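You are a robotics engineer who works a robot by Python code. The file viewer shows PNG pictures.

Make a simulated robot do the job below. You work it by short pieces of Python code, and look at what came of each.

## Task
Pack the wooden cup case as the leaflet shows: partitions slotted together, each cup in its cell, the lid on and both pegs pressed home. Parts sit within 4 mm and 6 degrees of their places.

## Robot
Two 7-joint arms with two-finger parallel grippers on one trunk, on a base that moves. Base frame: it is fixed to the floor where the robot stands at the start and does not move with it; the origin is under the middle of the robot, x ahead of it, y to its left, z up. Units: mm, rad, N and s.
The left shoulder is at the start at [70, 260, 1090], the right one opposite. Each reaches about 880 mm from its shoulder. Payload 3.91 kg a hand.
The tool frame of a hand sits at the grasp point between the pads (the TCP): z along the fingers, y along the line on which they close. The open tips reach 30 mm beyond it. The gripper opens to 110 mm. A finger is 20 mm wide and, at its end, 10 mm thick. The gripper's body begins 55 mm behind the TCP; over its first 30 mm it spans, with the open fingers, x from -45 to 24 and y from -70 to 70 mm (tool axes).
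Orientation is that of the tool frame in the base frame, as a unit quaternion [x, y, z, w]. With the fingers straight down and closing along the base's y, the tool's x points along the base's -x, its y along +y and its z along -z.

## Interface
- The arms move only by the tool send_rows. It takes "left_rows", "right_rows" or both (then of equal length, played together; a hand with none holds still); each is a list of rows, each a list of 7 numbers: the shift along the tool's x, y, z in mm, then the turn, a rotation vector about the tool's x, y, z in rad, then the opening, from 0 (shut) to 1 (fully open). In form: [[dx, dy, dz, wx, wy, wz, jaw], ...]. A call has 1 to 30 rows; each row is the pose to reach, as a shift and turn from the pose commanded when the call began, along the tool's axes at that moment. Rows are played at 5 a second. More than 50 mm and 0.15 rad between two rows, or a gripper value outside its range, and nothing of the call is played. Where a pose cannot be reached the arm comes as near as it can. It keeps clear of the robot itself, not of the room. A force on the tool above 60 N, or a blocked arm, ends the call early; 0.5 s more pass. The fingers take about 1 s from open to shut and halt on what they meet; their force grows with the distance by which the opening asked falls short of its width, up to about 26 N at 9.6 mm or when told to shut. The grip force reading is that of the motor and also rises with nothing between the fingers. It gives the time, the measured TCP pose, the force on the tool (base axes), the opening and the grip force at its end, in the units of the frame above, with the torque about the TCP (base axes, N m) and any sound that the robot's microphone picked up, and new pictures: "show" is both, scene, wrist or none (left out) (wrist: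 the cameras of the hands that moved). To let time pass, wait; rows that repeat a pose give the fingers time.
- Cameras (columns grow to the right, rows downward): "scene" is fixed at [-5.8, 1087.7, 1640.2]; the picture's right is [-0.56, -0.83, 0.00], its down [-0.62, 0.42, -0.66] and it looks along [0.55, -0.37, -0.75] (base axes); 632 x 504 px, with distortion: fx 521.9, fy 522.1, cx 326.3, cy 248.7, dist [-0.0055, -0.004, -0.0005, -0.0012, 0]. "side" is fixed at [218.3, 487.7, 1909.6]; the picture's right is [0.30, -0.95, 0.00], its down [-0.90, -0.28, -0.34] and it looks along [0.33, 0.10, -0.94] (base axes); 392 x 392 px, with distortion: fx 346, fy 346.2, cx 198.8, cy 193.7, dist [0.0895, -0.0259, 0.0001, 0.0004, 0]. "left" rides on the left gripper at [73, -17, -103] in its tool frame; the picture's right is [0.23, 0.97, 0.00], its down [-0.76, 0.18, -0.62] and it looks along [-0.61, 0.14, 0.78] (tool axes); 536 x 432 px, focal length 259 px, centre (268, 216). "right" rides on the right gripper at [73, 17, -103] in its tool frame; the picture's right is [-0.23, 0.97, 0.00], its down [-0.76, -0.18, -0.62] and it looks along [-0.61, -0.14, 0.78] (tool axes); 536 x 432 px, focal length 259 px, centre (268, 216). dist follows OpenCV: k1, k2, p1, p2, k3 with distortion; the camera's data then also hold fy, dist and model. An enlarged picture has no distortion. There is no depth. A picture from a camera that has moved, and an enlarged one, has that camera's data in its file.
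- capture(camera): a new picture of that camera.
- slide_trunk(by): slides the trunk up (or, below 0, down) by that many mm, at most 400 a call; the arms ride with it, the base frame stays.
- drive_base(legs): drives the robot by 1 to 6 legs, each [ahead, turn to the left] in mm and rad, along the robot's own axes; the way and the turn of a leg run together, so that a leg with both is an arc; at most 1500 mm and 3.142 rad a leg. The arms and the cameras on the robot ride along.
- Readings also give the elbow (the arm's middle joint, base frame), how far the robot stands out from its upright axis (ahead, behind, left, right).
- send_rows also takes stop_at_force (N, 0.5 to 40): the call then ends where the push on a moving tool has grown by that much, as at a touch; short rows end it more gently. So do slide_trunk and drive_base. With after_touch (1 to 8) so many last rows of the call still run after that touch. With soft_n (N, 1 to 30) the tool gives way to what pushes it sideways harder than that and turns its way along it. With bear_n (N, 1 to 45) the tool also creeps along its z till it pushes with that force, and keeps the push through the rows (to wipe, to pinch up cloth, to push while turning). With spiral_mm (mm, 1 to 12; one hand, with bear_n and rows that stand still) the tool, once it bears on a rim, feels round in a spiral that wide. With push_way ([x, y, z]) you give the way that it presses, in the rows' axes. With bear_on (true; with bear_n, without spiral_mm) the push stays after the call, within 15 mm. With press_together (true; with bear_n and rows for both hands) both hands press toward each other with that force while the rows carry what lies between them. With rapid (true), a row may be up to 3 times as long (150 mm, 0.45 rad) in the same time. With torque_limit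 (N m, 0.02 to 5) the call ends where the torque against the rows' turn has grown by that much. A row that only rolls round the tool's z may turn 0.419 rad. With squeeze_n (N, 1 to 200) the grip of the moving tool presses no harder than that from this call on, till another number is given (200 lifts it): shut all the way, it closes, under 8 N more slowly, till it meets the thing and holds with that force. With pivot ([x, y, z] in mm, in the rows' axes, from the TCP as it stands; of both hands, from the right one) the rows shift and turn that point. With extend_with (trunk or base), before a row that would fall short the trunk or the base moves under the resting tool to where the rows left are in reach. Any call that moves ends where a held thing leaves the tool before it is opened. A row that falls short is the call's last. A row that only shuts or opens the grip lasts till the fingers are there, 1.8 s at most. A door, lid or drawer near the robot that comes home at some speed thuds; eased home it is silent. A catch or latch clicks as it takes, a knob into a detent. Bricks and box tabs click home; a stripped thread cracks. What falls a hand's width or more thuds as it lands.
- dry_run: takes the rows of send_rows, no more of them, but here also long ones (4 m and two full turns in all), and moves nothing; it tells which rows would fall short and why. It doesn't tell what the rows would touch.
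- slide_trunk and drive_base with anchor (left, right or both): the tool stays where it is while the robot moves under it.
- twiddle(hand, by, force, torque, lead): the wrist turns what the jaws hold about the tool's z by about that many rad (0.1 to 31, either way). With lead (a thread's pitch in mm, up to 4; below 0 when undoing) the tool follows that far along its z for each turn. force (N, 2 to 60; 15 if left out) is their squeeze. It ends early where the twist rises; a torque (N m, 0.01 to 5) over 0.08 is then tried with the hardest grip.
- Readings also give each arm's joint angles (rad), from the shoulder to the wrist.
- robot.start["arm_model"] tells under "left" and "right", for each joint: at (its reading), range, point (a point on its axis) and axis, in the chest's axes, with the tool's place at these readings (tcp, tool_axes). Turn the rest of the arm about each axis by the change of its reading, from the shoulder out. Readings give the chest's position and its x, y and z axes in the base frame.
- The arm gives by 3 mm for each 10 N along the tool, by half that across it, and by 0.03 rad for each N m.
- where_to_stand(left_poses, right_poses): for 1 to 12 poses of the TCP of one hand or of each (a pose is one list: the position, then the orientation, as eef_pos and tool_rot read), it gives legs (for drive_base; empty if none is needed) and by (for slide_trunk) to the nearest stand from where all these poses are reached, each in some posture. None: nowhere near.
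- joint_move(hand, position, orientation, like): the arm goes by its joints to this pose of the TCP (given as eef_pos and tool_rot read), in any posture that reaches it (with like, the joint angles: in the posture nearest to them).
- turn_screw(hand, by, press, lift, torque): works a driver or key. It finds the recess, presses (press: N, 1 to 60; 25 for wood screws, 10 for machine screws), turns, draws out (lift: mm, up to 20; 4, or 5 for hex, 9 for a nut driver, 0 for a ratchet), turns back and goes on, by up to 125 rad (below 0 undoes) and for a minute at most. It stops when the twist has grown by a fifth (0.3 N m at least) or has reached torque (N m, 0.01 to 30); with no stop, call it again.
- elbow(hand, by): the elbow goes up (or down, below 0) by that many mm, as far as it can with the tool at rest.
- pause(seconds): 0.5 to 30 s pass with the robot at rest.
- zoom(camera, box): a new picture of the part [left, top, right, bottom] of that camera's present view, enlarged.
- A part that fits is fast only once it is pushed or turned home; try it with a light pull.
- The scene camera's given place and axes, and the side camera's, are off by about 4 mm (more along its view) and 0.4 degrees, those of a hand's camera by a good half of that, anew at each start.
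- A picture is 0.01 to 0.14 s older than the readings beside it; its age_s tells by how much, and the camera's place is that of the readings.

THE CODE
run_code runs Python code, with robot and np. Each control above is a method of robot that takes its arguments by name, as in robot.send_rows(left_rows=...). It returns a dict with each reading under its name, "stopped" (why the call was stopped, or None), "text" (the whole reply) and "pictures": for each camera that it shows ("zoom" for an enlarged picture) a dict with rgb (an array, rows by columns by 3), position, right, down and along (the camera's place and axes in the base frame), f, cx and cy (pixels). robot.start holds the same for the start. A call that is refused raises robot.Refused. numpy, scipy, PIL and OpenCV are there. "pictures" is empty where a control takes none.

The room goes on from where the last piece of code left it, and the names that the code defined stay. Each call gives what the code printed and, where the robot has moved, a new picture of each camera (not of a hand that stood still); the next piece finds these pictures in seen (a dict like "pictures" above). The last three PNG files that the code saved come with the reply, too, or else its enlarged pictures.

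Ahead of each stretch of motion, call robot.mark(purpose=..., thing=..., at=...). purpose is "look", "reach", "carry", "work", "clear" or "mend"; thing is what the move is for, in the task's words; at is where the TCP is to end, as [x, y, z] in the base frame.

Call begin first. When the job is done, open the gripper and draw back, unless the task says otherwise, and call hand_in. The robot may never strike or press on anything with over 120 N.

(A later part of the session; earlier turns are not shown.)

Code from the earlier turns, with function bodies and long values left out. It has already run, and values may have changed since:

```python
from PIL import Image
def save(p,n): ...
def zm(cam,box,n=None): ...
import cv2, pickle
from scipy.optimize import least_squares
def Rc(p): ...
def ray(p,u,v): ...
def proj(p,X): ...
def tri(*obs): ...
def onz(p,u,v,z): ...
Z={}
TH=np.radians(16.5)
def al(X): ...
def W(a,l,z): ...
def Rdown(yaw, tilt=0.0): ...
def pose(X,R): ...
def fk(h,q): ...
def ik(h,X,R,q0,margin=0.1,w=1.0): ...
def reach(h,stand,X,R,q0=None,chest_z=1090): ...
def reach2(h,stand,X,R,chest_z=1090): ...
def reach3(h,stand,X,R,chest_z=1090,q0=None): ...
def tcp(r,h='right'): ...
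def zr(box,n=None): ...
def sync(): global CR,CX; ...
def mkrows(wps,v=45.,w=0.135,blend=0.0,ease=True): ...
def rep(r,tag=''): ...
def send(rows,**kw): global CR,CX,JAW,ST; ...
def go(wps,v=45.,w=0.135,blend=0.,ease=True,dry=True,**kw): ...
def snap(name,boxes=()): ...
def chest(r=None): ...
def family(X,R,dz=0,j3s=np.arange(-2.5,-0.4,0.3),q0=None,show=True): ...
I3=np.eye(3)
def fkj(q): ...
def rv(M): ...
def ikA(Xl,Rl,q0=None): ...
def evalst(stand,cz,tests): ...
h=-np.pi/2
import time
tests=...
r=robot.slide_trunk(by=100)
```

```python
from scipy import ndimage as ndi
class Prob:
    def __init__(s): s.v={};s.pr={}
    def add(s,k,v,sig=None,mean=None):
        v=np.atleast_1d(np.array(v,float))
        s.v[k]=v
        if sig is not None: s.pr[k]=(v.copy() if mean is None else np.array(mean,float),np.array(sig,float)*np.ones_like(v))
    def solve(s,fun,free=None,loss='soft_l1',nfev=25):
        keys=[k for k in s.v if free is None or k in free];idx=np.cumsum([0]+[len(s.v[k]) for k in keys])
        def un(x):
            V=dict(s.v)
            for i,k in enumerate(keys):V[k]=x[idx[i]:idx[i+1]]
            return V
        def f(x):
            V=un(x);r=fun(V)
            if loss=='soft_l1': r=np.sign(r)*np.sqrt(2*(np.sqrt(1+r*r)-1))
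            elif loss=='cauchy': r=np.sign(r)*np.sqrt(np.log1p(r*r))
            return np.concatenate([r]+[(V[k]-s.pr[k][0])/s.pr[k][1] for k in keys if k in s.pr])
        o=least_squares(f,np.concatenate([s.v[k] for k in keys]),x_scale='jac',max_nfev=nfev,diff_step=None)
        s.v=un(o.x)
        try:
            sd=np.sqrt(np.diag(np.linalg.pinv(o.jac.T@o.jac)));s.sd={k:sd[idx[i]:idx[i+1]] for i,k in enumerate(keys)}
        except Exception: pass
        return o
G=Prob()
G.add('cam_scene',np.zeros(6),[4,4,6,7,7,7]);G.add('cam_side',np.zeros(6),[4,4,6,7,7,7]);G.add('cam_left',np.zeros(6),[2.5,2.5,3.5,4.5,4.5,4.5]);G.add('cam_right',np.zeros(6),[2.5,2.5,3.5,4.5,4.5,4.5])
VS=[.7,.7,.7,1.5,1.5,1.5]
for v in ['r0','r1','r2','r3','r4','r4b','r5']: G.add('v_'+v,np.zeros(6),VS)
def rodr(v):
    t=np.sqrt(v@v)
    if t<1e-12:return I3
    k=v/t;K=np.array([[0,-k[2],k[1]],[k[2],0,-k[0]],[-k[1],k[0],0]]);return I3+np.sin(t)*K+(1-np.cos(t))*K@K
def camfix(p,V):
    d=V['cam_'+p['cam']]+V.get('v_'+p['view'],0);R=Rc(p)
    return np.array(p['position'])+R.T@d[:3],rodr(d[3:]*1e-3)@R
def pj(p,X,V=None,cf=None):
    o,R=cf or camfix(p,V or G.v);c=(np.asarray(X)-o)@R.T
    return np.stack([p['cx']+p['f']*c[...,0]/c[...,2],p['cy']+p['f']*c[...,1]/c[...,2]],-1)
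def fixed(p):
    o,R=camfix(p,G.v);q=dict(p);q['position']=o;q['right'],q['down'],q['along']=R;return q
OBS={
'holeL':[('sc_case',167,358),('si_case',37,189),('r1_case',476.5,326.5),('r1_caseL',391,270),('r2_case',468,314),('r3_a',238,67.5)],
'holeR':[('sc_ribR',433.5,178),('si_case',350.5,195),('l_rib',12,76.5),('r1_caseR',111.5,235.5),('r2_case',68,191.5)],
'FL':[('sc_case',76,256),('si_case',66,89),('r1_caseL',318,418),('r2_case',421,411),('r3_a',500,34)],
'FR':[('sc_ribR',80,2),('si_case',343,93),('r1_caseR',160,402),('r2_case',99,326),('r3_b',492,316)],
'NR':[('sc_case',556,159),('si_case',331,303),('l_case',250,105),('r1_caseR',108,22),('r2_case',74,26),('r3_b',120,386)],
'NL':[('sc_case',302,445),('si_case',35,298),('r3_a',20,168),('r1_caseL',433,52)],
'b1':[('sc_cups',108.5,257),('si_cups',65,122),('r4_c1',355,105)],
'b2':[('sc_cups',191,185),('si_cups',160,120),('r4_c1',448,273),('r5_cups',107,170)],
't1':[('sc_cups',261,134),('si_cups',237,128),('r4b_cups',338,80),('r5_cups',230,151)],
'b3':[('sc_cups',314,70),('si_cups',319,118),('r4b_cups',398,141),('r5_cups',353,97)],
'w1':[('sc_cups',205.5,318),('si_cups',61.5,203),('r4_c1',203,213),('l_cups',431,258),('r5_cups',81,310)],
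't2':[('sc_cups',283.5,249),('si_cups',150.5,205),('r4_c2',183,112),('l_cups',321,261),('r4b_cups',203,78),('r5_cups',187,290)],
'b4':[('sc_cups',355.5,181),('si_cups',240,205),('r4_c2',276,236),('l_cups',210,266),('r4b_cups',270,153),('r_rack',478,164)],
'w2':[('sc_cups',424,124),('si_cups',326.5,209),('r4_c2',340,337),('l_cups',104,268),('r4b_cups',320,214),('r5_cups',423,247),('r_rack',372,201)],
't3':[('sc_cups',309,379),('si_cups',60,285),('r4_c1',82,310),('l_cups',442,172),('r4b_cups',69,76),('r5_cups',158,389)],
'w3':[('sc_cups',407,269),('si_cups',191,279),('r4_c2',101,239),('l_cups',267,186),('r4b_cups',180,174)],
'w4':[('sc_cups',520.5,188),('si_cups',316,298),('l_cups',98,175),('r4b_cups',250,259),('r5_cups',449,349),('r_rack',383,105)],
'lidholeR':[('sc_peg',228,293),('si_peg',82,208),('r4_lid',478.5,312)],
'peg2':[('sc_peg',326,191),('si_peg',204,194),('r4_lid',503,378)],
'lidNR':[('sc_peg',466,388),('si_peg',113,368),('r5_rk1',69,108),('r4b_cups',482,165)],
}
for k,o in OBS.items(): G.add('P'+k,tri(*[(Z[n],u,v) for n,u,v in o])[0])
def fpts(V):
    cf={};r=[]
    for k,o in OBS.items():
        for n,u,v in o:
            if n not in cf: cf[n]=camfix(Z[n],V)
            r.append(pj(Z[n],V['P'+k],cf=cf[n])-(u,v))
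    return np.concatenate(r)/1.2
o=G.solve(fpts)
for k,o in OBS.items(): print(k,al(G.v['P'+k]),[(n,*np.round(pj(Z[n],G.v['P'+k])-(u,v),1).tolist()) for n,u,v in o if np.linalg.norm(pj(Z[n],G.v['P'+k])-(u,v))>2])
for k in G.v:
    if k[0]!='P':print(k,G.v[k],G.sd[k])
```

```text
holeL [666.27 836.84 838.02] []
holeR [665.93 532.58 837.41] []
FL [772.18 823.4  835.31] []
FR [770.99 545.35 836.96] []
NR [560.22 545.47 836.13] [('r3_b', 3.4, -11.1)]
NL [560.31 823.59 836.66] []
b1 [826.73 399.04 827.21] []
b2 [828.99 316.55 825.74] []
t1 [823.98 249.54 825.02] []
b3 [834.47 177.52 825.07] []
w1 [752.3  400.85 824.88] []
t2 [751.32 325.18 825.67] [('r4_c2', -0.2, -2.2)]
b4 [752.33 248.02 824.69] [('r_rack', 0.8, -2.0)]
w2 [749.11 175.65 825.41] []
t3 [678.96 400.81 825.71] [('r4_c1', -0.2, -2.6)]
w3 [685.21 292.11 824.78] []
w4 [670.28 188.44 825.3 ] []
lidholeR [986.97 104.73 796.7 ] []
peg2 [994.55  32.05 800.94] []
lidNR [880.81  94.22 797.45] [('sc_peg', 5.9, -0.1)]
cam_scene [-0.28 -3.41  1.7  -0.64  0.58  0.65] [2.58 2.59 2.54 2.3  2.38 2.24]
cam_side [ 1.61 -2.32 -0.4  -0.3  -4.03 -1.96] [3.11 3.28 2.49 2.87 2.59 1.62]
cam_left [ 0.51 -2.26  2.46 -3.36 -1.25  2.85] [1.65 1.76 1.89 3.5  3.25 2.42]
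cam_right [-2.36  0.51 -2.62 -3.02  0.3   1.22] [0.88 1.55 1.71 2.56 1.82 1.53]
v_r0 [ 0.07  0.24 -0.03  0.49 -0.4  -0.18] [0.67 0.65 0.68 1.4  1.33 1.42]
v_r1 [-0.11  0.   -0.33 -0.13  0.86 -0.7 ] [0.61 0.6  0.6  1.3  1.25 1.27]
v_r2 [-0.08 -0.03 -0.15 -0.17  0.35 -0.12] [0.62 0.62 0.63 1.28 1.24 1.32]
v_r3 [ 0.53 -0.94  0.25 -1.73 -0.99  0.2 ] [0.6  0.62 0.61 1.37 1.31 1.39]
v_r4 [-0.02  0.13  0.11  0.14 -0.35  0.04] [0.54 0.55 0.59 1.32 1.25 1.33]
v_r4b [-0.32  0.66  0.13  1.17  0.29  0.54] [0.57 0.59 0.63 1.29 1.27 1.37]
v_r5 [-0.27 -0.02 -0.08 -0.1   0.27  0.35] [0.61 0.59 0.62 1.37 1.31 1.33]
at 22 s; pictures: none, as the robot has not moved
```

```python
def img(p):
    if '_f' not in p:
        a=np.asarray(p['rgb']).astype(np.float32);p['_f']=cv2.GaussianBlur(np.sqrt(a+4)*16,(0,0),0.7)
    return p['_f']
def edge(p,uv,n,win=3.,thr=2.0,pol=0):
    I=img(p);t=np.stack([-n[:,1],n[:,0]],1);s=np.arange(-win-1,win+1.01,0.25);ta=np.arange(-2,2.1,1.)
    Pq=uv[:,None,None,:]+s[None,:,None,None]*n[:,None,None,:]+ta[None,None,:,None]*t[:,None,None,:]-PXO
    pr=np.stack([ndi.map_coordinates(I[...,c],[Pq[...,1],Pq[...,0]],order=1,mode='nearest') for c in range(3)],-1).mean(2)
    d=pr[:,8:]-pr[:,:-8];g=np.linalg.norm(d,axis=-1)/2/1.73;sc=s[4:-4]
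    if pol: g=np.maximum(0,pol*d.mean(-1)/2)
    k=np.argmax(g*(1-0.3*(sc/win)**2),1);ok=(k>0)&(k<len(sc)-1);k=np.clip(k,1,len(sc)-2);i=np.arange(len(k))
    a,b,c=g[i,k-1],g[i,k],g[i,k+1];off=np.clip(0.5*(a-c)/np.minimum(a-2*b+c,-1e-6),-1,1)*0.25
    H,Wd=I.shape[:2]
    ok&=(b>thr)&(uv[:,0]>4)&(uv[:,0]<Wd-5)&(uv[:,1]>4)&(uv[:,1]<H-5)
    return uv+(sc[k]+off)[:,None]*n,ok
PXO=0.0
def gmask(p,uv):
    # True where the gripper hides the point (hand cameras, fingers open)
    if p['cam'] not in('right','left') or p.get('nomask'): return np.zeros(len(uv),bool)
    u=268+(uv[:,0]-p['cx'])/p['f']*259.4;v=216+(uv[:,1]-p['cy'])/p['f']*259.4
    if p['cam']=='left':u=536-u
    poly=np.array(p.get('poly',[(0,440),(50,345),(72,280),(100,270),(130,215),(163,178),(182,178),(194,205),(170,268),(400,230),(362,175),(362,138),(388,135),(425,160),(475,220),(508,232),(540,330),(540,440)]),np.float32)
    return np.array([cv2.pointPolygonTest(poly,(float(a),float(b)),False)>=0 for a,b in zip(u,v)])
def seg(a,b,n): return np.array(a,float)+(np.array(b,float)-a)*np.linspace(0.04,0.96,n)[:,None]
def circ(c,r,n=36):
    t=np.arange(n)*2*np.pi/n;return np.array(c)+r*np.stack([np.cos(t),np.sin(t),0*t],1)
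def frame(c):  # c=(a,l,z,yaw mrad) -> origin, axes (far,left,up)
    y=TH+c[3]*1e-3;return W(*c[:3]),np.array([[np.cos(y),np.sin(y),0],[-np.sin(y),np.cos(y),0],[0,0,1]])
G.add('case',[666,684.6,837,0]);G.add('cdim',[105.5,139,96.5,130,-0.5,152,5,30,167],[3,3,3,3,2,3,1,15,5])
def casecurves(V,key='case'):
    o,A=frame(V[key]);Wo,Lo,Wi,Li,zl,hl,hr,lw,ll=V['cdim'];C={}
    for s in(1,-1):
        C['ol%d'%s]=seg((s*Wo,-Lo,0),(s*Wo,Lo,0),30);C['il%d'%s]=seg((s*Wi,-Li,0),(s*Wi,Li,0),30)
        C['os%d'%s]=seg((-Wo,s*Lo,0),(Wo,s*Lo,0),24);C['is%d'%s]=seg((-Wi,s*Li,0),(Wi,s*Li,0),24)
        C['h%d'%s]=circ((0,s*hl,zl),hr,14);C['le%d'%s]=seg((-lw,s*ll,zl),(lw,s*ll,zl),10)
        for t in(1,-1):C['ls%d%d'%(s,t)]=seg((t*lw,s*Lo,zl),(t*lw,s*ll,zl),5)
    return {k:(o+v@A,0.) for k,v in C.items()}
CUPS=['b1','b2','t1','b3','w1','t2','b4','w2','t3','w3','w4']
G.add('cup',[25.3,1.6,824.],[2,0.6,5])
for k in CUPS: G.add('c_'+k,G.v['P'+k][:2])
def cupcurves(V,keys=None):
    C={}
    for k in keys or CUPS:
        c=circ([*V['c_'+k],V['cup'][2]],V['cup'][0],28);C[k+'o']=(c,V['cup'][1]);C[k+'i']=(c,-V['cup'][1])
    return C
def measure(p,C,win=3.,thr=2.5,V=None):
    cf=camfix(p,V or G.v);M=[]
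    for k,(X,off) in C.items():
        dep=(X-cf[0])@cf[1][2]
        if dep.min()<20: continue
        uv=pj(p,X,cf=cf);closed=len(X)>8 and np.linalg.norm(X[0]-X[-1])<1.5*np.linalg.norm(X[0]-X[1])
        t=(np.roll(uv,-1,0)-np.roll(uv,1,0)) if closed else np.gradient(uv,axis=0)
        t/=np.linalg.norm(t,axis=1)[:,None]+1e-9;n=np.stack([-t[:,1],t[:,0]],1)
        if closed and np.mean(np.sum(n*(uv-uv.mean(0)),1))<0:n=-n
        uv2=uv+n*(off*p['f']/dep)[:,None]
        ww=win if not off else min(win,max(1.5,0.9*abs(off)*p['f']/dep.mean()))
        m,ok=edge(p,uv2,n,ww,thr);ok&=~gmask(p,uv2)
        if ok.sum()>=2:M.append((k,np.nonzero(ok)[0],m[ok],n[ok]))
    return M
def resid(p,C,M,V):
    if not M:return np.zeros(0)
    o,R=camfix(p,V);X=np.concatenate([C[k][0][i] for k,i,_,_ in M]);off=np.concatenate([np.full(len(i),C[k][1]) for k,i,_,_ in M])
    m=np.concatenate([x[2] for x in M]);n=np.concatenate([x[3] for x in M]);c=(X-o)@R.T
    uv=np.stack([p['cx']+p['f']*c[:,0]/c[:,2],p['cy']+p['f']*c[:,1]/c[:,2]],1)
    return np.sum((uv-m)*n,1)+off*p['f']/c[:,2]
def overlay(p,C,name,sc=2,M=None,crop=None):
    I=cv2.resize(np.asarray(p['rgb']).astype(np.uint8),None,fx=sc,fy=sc,interpolation=cv2.INTER_CUBIC);cf=camfix(p,G.v)
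    I=(255*(I/255.)**0.75).astype(np.uint8)
    for k,(X,off) in C.items():
        if ((X-cf[0])@cf[1][2]).min()<20:continue
        for u,v in pj(p,X,cf=cf):
            if abs(u)<3000 and abs(v)<3000: cv2.circle(I,(int(round((u-PXO+.5)*sc-.5)),int(round((v-PXO+.5)*sc-.5))),1,(255,0,0),-1)
    for k,i,m,n in M or []:
        for u,v in m: cv2.circle(I,(int(round((u-PXO+.5)*sc-.5)),int(round((v-PXO+.5)*sc-.5))),1,(0,255,0),-1)
    if crop: I=I[crop[1]*sc:crop[3]*sc,crop[0]*sc:crop[2]*sc]
    Image.fromarray(I).save(name)
G.v['cdim'][7]=36
overlay(Z['r3_a'],casecurves(G.v),'a.png');overlay(Z['sc_case'],casecurves(G.v),'b.png');overlay(Z['r4_c1'],cupcurves(G.v),'c.png')
```

```text
at 22 s; pictures: a.png, b.png, c.png
```

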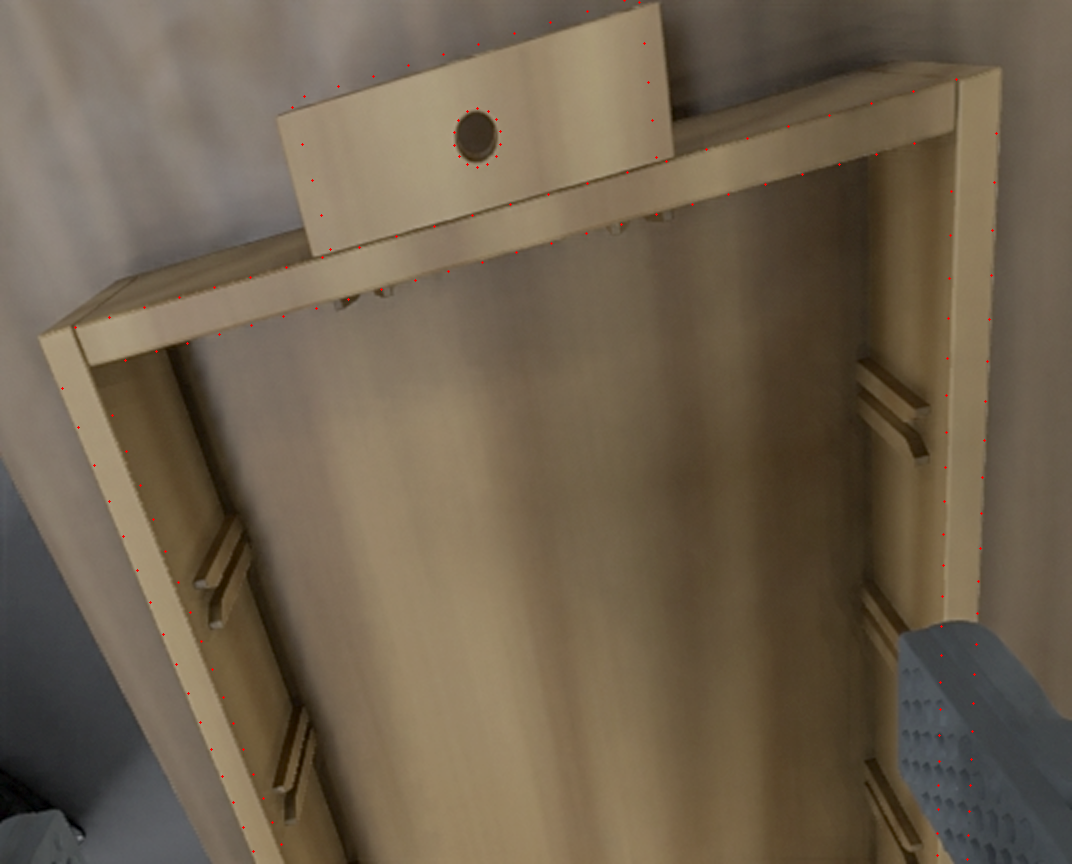

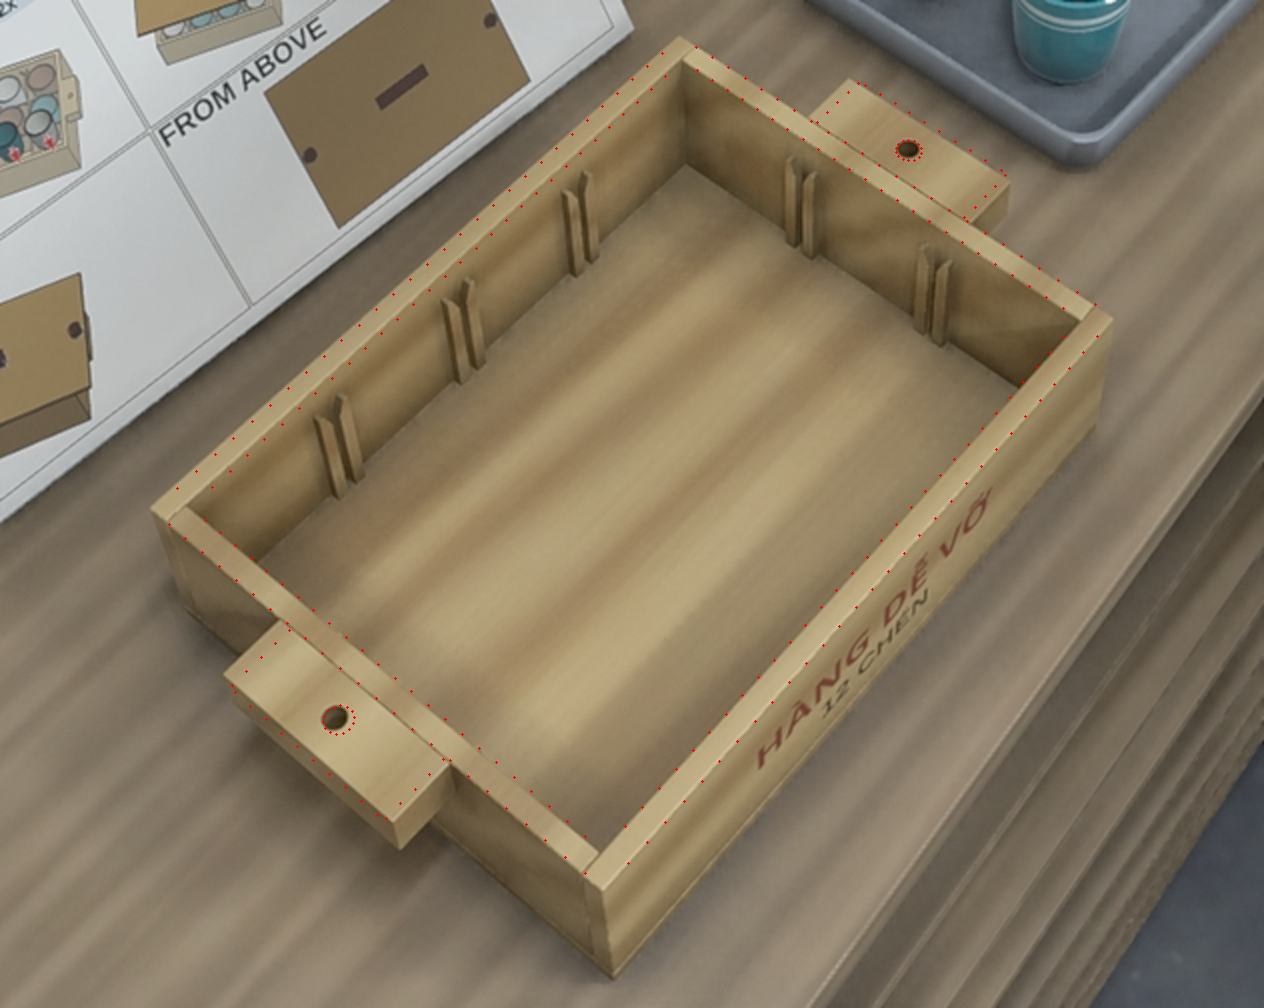

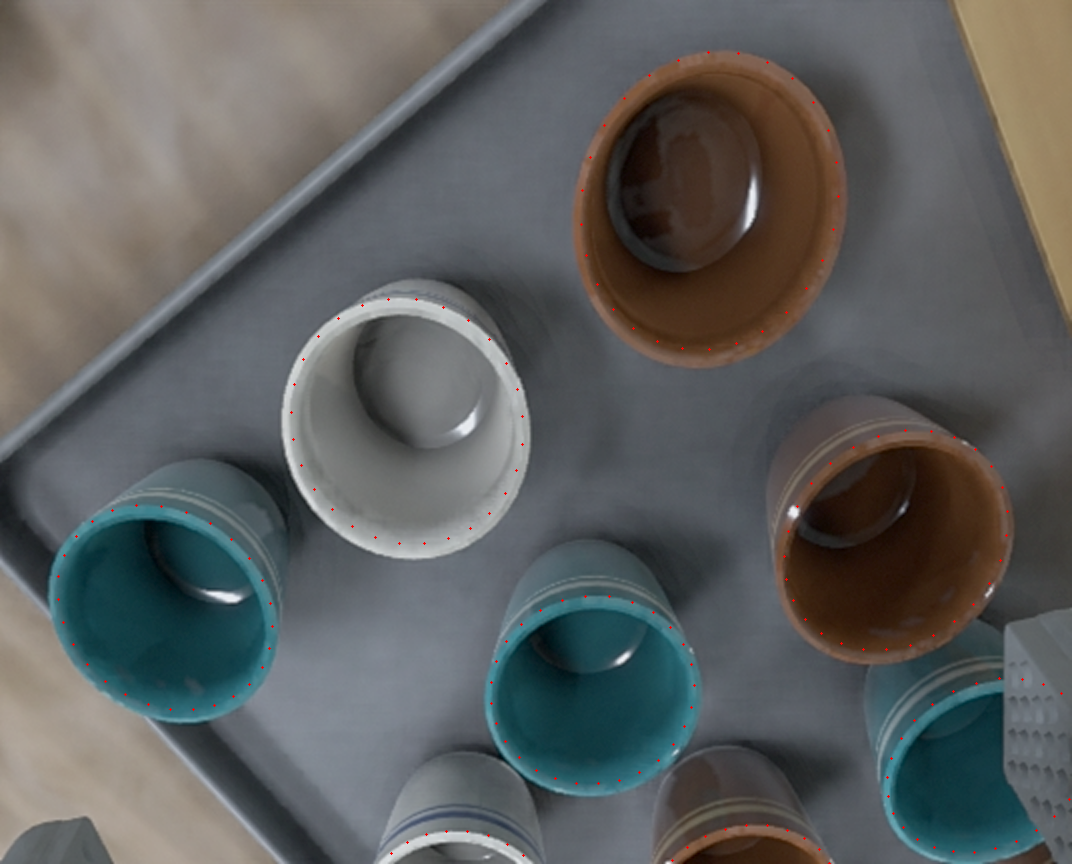

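```python
PXO=0.5
G.v['cdim'][7]=40;G.v['cdim'][8]=165.5;G.v['cdim'][6]=4.5;G.v['cup'][0]=25.6;G.v['cup'][2]=825
G.pr['cdim'][0][7]=40
casepics=['sc_case','sc_ribR','si_case','l_case','r1_caseR','r1_caseL','r2_case','r3_a','r3_b','r4_lug']
cuppics=['sc_cups','si_cups','l_cups','r_rack','r4_c1','r4_c2','r4b_cups','r5_cups']
def sets(V): return {'case':casecurves(V),'cups':cupcurves(V)}
USE=[('case',n) for n in casepics]+[('cups',n) for n in cuppics]
def ba(win,free=None,use=None,nfev=8,thr=2.5):
    use=use or USE
    Cs=sets(G.v);MM=[(s,n,measure(Z[n],Cs[s],win,thr)) for s,n in use]
    def f(V):
        Cs=sets(V);return np.concatenate([resid(Z[n],Cs[s],M,V) for s,n,M in MM])/0.8
    o=G.solve(f,free=free or [k for k in G.v if k[0]!='P'],loss='cauchy',nfev=nfev)
    Cs=sets(G.v);print(' '.join('%s:%d/%.2f'%(n,len(r),np.median(np.abs(r))) for s,n,M in MM for r in [resid(Z[n],Cs[s],M,G.v)] if len(r)))
    return MM
t0=time.time()
for w_ in (4,3,2): MM=ba(w_)
print(time.time()-t0)
for k in G.v:
    if k[0]!='P':print(k,G.v[k] if not k.startswith('c_') else al([*G.v[k],0])[:2],G.sd[k])
overlay(Z['r3_a'],casecurves(G.v),'a.png',M=MM[7][2]);overlay(Z['r1_caseR'],casecurves(G.v),'b.png',M=MM[4][2]);overlay(Z['r5_cups'],cupcurves(G.v),'c.png',M=MM[-1][2])
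```

```text
sc_case:281/0.12 sc_ribR:81/0.37 si_case:284/0.18 l_case:136/0.21 r1_caseR:131/0.20 r1_caseL:123/0.20 r2_case:267/0.18 r3_a:136/0.39 r3_b:87/0.15 r4_lug:9/0.15 sc_cups:550/0.49 si_cups:573/0.28 l_cups:328/0.39 r_rack:265/0.34 r4_c1:271/0.50 r4_c2:284/0.42 r4b_cups:461/0.43 r5_cups:387/0.58
sc_case:281/0.12 sc_ribR:81/0.19 si_case:284/0.18 l_case:136/0.23 r1_caseR:130/0.21 r1_caseL:123/0.18 r2_case:268/0.18 r3_a:137/0.33 r3_b:84/0.15 r4_lug:59/0.33 sc_cups:595/0.43 si_cups:588/0.28 l_cups:391/0.28 r_rack:259/0.33 r4_c1:325/0.39 r4_c2:321/0.29 r4b_cups:485/0.38 r5_cups:462/0.41
sc_case:281/0.12 sc_ribR:81/0.20 si_case:284/0.19 l_case:135/0.23 r1_caseR:130/0.20 r1_caseL:122/0.19 r2_case:267/0.18 r3_a:137/0.33 r3_b:84/0.15 r4_lug:60/0.35 sc_cups:594/0.41 si_cups:593/0.29 l_cups:377/0.27 r_rack:260/0.32 r4_c1:326/0.33 r4_c2:323/0.29 r4b_cups:476/0.37 r5_cups:462/0.38
13.883853197097778
cam_scene [-0.29 -5.36  1.    0.6   0.76  2.54] [0.85 1.34 1.56 0.59 0.77 0.78]
cam_side [-0.94 -3.89 -0.97  0.64 -6.13 -1.32] [1.36 1.78 1.8  1.5  1.11 0.89]
cam_left [ 1.05 -2.3   3.16 -5.46 -0.15 -0.26] [0.66 1.17 1.39 1.04 1.18 0.76]
cam_right [-1.69 -2.47 -4.42  4.04  1.46  2.  ] [0.4  1.13 1.39 0.74 0.88 0.93]
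v_r0 [ 0.08  0.34 -0.02  0.35 -0.24 -0.87] [0.63 0.61 0.6  1.09 1.   0.97]
v_r1 [-0.03 -0.09 -0.39  0.41 -0.1   0.6 ] [0.55 0.5  0.42 0.96 0.96 0.74]
v_r2 [-0.02 -0.03 -0.06  0.1   0.39  0.04] [0.56 0.53 0.44 1.03 1.02 0.8 ]
v_r3 [ 0.66 -0.32  0.54 -1.09 -1.52 -0.13] [0.5  0.46 0.37 0.98 0.96 0.91]
v_r4 [-0.32  0.02 -0.15 -0.14  0.26 -0.06] [0.41 0.4  0.34 0.92 0.84 0.71]
v_r4b [-0.81  0.63 -0.71  0.61 -0.13  0.04] [0.5  0.48 0.38 1.14 1.04 0.86]
v_r5 [ 0.31 -0.76  0.61  0.22  1.51  0.6 ] [0.51 0.49 0.42 0.97 0.87 0.73]
case [666.35 684.65 837.05  -1.45] [0.4  0.42 1.76 0.94]
cdim [106.28 139.2   97.57 130.52   0.48 152.35   4.24  39.84 165.23] [0.12 0.14 0.11 0.13 0.07 0.16 0.03 0.06 0.16]
cup [ 25.56   1.38 826.03] [0.03 0.01 1.77]
c_b1 [826.74 399.2 ] [0.4  0.39]
c_b2 [828.52 316.87] [0.41 0.39]
c_t1 [824.41 249.18] [0.44 0.4 ]
c_b3 [834.34 177.06] [0.47 0.43]
c_w1 [752.12 401.17] [0.36 0.36]
c_t2 [751.56 325.29] [0.38 0.36]
c_b4 [752.3  248.43] [0.4  0.38]
c_w2 [749.21 175.24] [0.44 0.4 ]
c_t3 [678.75 401.39] [0.34 0.34]
c_w3 [684.96 292.3 ] [0.37 0.35]
c_w4 [670.12 187.8 ] [0.41 0.38]
at 22 s; pictures: a.png, b.png, c.png
```

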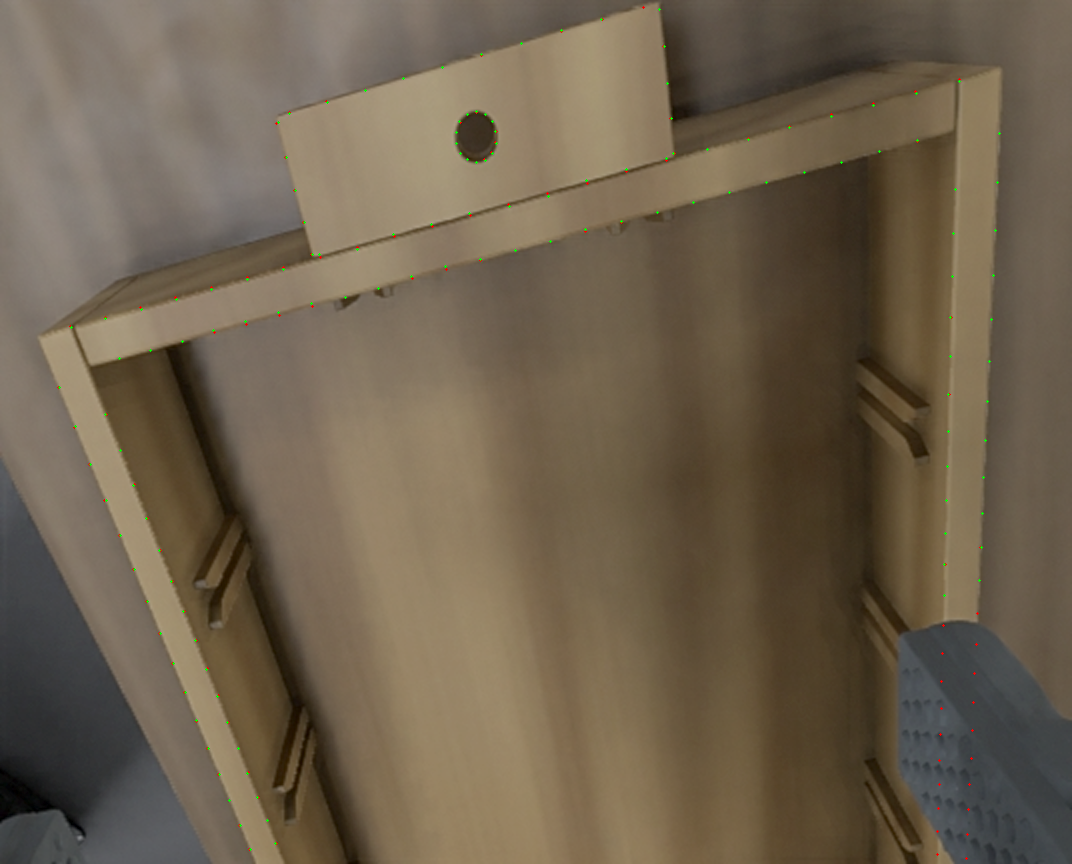

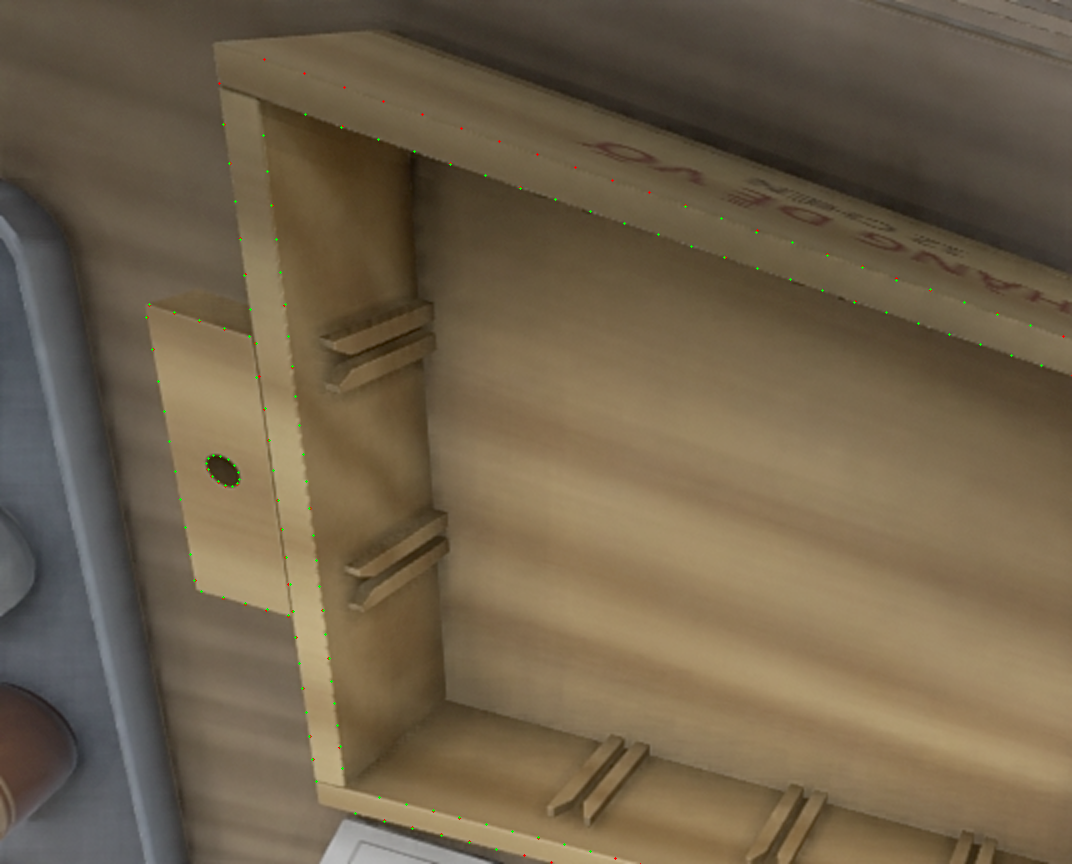

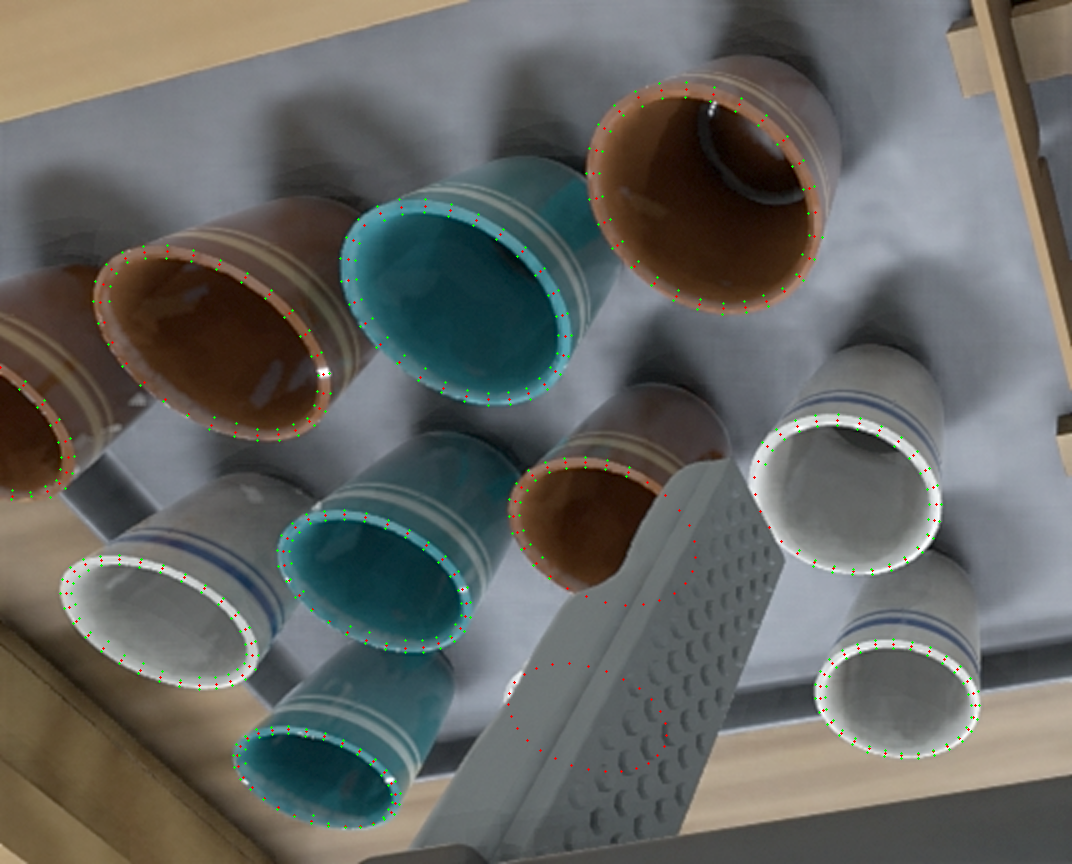

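```python
F={k:fixed(p) for k,p in Z.items()}
def T3(*o): 
    X,e=tri(*[(F[n],u+.5,v+.5) for n,u,v in o]);return al(X),e
print('floor FR',T3(('sc_ribR',87,201),('r1_caseR',222.5,350),('r3_b',441,233),('si_case',332,124)))
print('rib top',T3(('sc_ribR',249,189),('r1_caseR',176.5,302),('r3_b',360,307)),T3(('sc_ribR',289,213),('r1_caseR',175,285),('r3_b',341,309)))
print('rib top',T3(('sc_ribR',458,326),('r1_caseR',165,193),('r3_b',248,324)),T3(('sc_ribR',498,353),('r1_caseR',163,170),('r3_b',229,327)))
print('case bottom',T3(('sc_case',550,212),('si_case',339,317),('l_case',184,57),('r1_caseR',187,15)))
for n,a,b,c in [('A far',(88,205),(114,51),('r5_rk1',37,138)),('A near',(393,352),(129,291),('r5_rk2',133,346)),('B near',(483,351),(174,338),('r5_rk2',220,394)),
  ('C far',(152,151),(196,53),('r5_rk1',246,82)),('C near',(457,293),(214,294),('r5_rk2',287,320)),('D far',(186,125),(237,54),('r5_rk1',356,60)),('D near',(488,265),(258,296),('r5_rk2',369,307)),('E near',(573,262),(305,342),('r5_rk2',450,358))]:
    print(n,T3(('sc_rack',*a),('si_rack',*b),c))
print('B bottom near',T3(('sc_rack',465,423),('si_rack',157,354)),'E',T3(('sc_rack',555,334),('si_rack',283,358),('r5_rk2',415,298)))
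print('D bottom near',T3(('sc_rack',473,337),('si_rack',239,313),('r5_rk2',342,247)))
def up(p,name,sc=2,crop=None,g=0.75):
    I=np.asarray(p['rgb']).astype(np.uint8)
    if crop: I=I[crop[1]:crop[3],crop[0]:crop[2]]
    I=cv2.resize(I,None,fx=sc,fy=sc,interpolation=cv2.INTER_CUBIC);Image.fromarray((255*(I/255.)**g).astype(np.uint8)).save(name)
up(Z['sc_rack'],'a.png')
```

```text
floor FR (array([758.97, 560.41, 779.45]), [1.4, 2.1, 2.1, 1.7])
rib top (array([703.29, 557.53, 826.99]), [0.9, 0.9, 0.2]) (array([692.73, 556.14, 824.75]), [0.4, 0.5, 0.1])
rib top (array([638.91, 556.43, 824.67]), [0.5, 0.6, 0.0]) (array([627.29, 555.62, 823.19]), [0.4, 0.8, 0.4])
case bottom (array([559.89, 544.93, 763.97]), [1.2, 0.4, 0.5, 0.6])
A far (array([876.63, 102.4 , 810.41]), [0.8, 0.5, 1.2])
A near (array([686.83, 105.22, 812.45]), [0.8, 0.8, 0.7])
B near (array([652.8 ,  75.22, 811.52]), [1.2, 0.8, 0.9])
C far (array([876.55,  40.45, 810.2 ]), [0.4, 0.9, 1.0])
C near (array([685.59,  44.12, 812.1 ]), [1.2, 0.7, 1.1])
D far (array([875.  ,   9.99, 811.54]), [0.5, 0.5, 0.9])
D near (array([684.72,  12.73, 811.58]), [1.0, 0.6, 0.9])
E near (array([651.57, -17.86, 811.28]), [1.2, 1.0, 0.8])
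B bottom near (array([652.14,  75.13, 764.65]), [0.3, 0.3]) E (array([650.08, -16.57, 765.79]), [0.7, 0.8, 0.7])
D bottom near (array([683.56,  12.95, 765.29]), [1.3, 1.5, 1.3])
at 22 s; pictures: a.png
```

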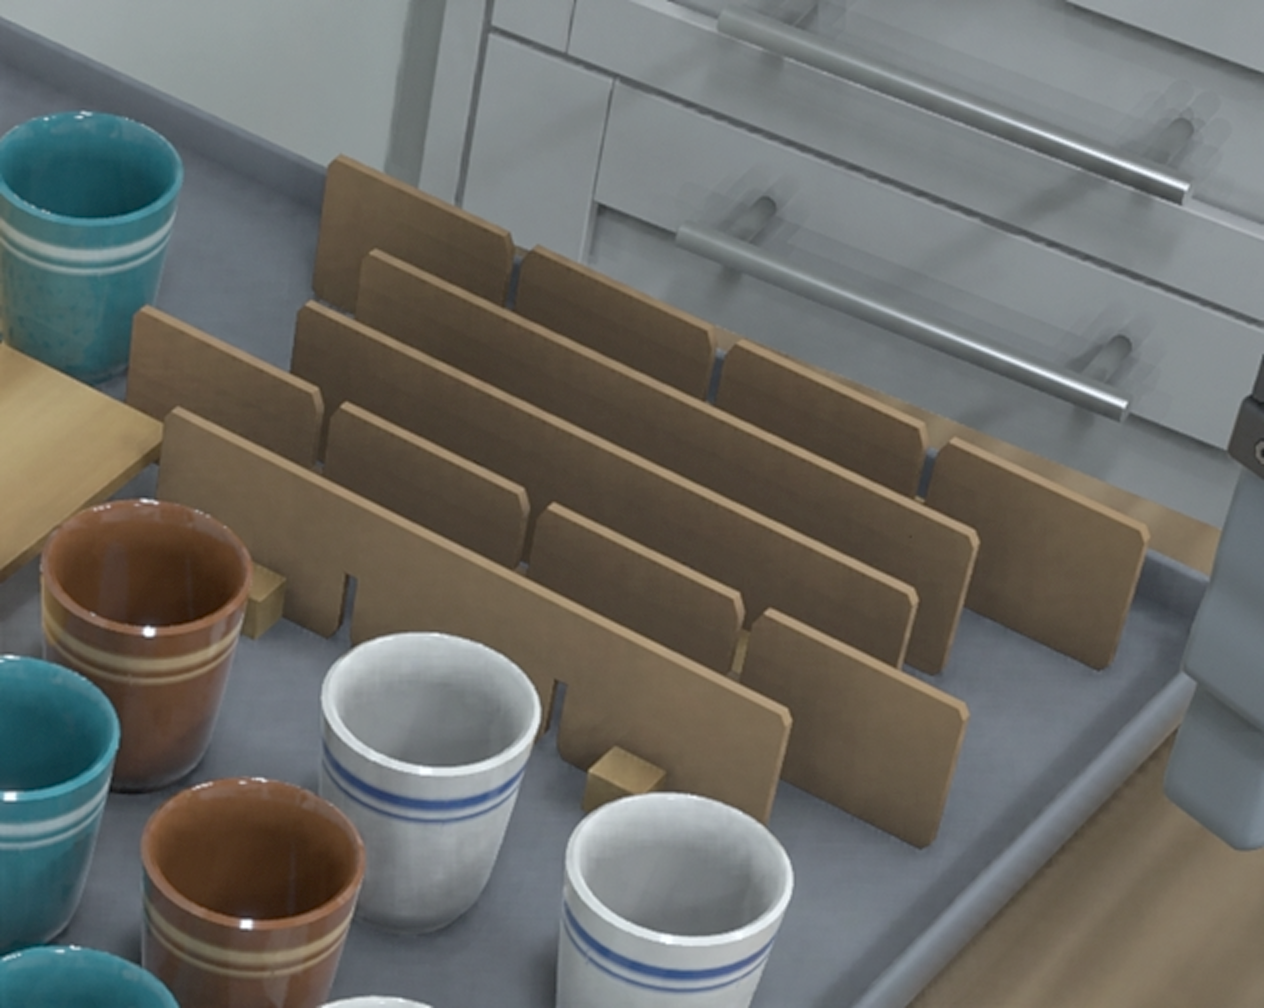

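```python
PL={'A':(781.7,103.8,0),'B':(780.7,73.4,1),'C':(781,42.3,0),'D':(780,11.4,0),'E':(780,-19.7,1)}
G.add('pdim',[812,96.5,129.5,1.5],[3,1,1,0.3])
for k,(a,l,lg) in PL.items(): G.add('p_'+k,[a,l,-15.],[3,3,20])
def platecurves(V,cam=None,keys=None,ends=True):
    C={};zt,hs,hl,th=V['pdim']
    for k in keys or PL:
        a,l,y=V['p_'+k];o,A=frame([a,l,zt,y]);lg=PL[k][2];L=hl if lg else hs
        segs=[(-L+4,-72),(-60,-6),(6,60),(72,L-4)] if lg else [(-L+4,L-4)]
        for s in(1,-1):
            for i,(x0,x1) in enumerate(segs): C[f'{k}t{s}{i}']=(o+seg((x0,s*th,0),(x1,s*th,0),7 if lg else 22)@A,0.)
        if cam is not None and ends:
            c=A@(cam-o)
            if abs(c[1])>25:
                s=np.sign(c[1])
                for e in(1,-1):
                    # silhouette edge of the end
                    ys=-s if c[0]*e>L else s
                    C[f'{k}e{e}']=(o+seg((e*L,ys*th,-5),(e*L,ys*th,-28),6)@A,0.)
                if lg:
                    for nx in(-66,0,66):
                        for e in(1,-1):
                            ys=-s if (c[0]-nx)*e<0 else s
    return C
rackpics=['sc_rack','si_rack','r5_rk1','r5_rk2','r5_rack','r4b_cups']
def fitplates(pics,wins=(4,3,2),free=None,keys=None):
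    for w_ in wins:
        MM=[(n,camfix(Z[n],G.v)[0]) for n in pics]
        MM=[(n,c,measure(Z[n],platecurves(G.v,c,keys),w_,2.5)) for n,c in MM]
        f=lambda V:np.concatenate([resid(Z[n],platecurves(V,c,keys),M,V) for n,c,M in MM])/0.6
        G.solve(f,free=free or ['pdim']+['p_'+k for k in PL],loss='cauchy',nfev=10)
    print(' '.join('%s:%d/%.2f'%(n,len(r),np.median(np.abs(r))) for n,c,M in MM for r in [resid(Z[n],platecurves(G.v,c,keys),M,G.v)] if len(r)))
    return MM
MM=fitplates(rackpics)
for k in ['pdim']+['p_'+k for k in PL]:print(k,G.v[k],G.sd[k])
for i,nm in zip((0,2,3),'abc'):
    n,c,M=MM[i];overlay(Z[n],platecurves(G.v,c),nm+'.png',M=M)
```

```text
Traceback (most recent call last):
  File "code26", line 19, in solve
    o=least_squares(f,np.concatenate([s.v[k] for k in keys]),x_scale='jac',max_nfev=nfev,diff_step=None)
  File "code26", line 15, in f
    V=un(x);r=fun(V)
              ~~~^^^
  File "code30", line 29, in <lambda>
    f=lambda V:np.concatenate([resid(Z[n],platecurves(V,c,keys),M,V) for n,c,M in MM])/0.6
                               ~~~~~^^^^^^^^^^^^^^^^^^^^^^^^^^^^^^^^
  File "code27", line 62, in resid
    o,R=camfix(p,V);X=np.concatenate([C[k][0][i] for k,i,_,_ in M]);off=np.concatenate([np.full(len(i),C[k][1]) for k,i,_,_ in M])
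                                      ~^^^
KeyError: 'Ce1'
at 22 s; pictures: none, as the robot has not moved
```

```python
def platecurves(V,cam=None,keys=None,ends=True):
    C={};zt,hs,hl,th=V['pdim']
    for k in keys or PL:
        a,l,y=V['p_'+k];o,A=frame([a,l,zt,y]);lg=PL[k][2];L=hl if lg else hs
        segs=[(-L+4,-72),(-60,-6),(6,60),(72,L-4)] if lg else [(-L+4,L-4)]
        for s in(1,-1):
            for i,(x0,x1) in enumerate(segs): C[f'{k}t{s}{i}']=(o+seg((x0,s*th,0),(x1,s*th,0),7 if lg else 22)@A,0.)
        if cam is not None and ends:
            c=A@(cam-W(PL[k][0],PL[k][1],812))
            if abs(c[1])>25:
                s=np.sign(c[1])
                for e in(1,-1):
                    ys=-s if c[0]*e>(129.5 if lg else 96.5) else s
                    C[f'{k}e{e}']=(o+seg((e*L,ys*th,-5),(e*L,ys*th,-28),6)@A,0.)
    return C
MM=fitplates(rackpics)
for k in ['pdim']+['p_'+k for k in PL]:print(k,G.v[k],G.sd[k])
for i,nm in zip((0,2,3),'abc'):
    n,c,M=MM[i];overlay(Z[n],platecurves(G.v,c),nm+'.png',M=M)
```

```text
sc_rack:303/0.15 si_rack:303/0.16 r5_rk1:136/0.13 r5_rk2:160/0.17 r5_rack:258/0.16 r4b_cups:198/0.25
pdim [812.03  96.57 129.48   1.56] [0.03 0.04 0.07 0.01]
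p_A [781.44 104.79 -14.88] [0.06 0.02 0.43]
p_B [781.09  73.86 -14.87] [0.1  0.02 0.3 ]
p_C [780.48  42.9  -14.87] [0.06 0.02 0.4 ]
p_D [780.09  11.92 -14.51] [0.06 0.02 0.43]
p_E [779.38 -19.02 -14.73] [0.1  0.03 0.31]
at 22 s; pictures: a.png, b.png, c.png
```

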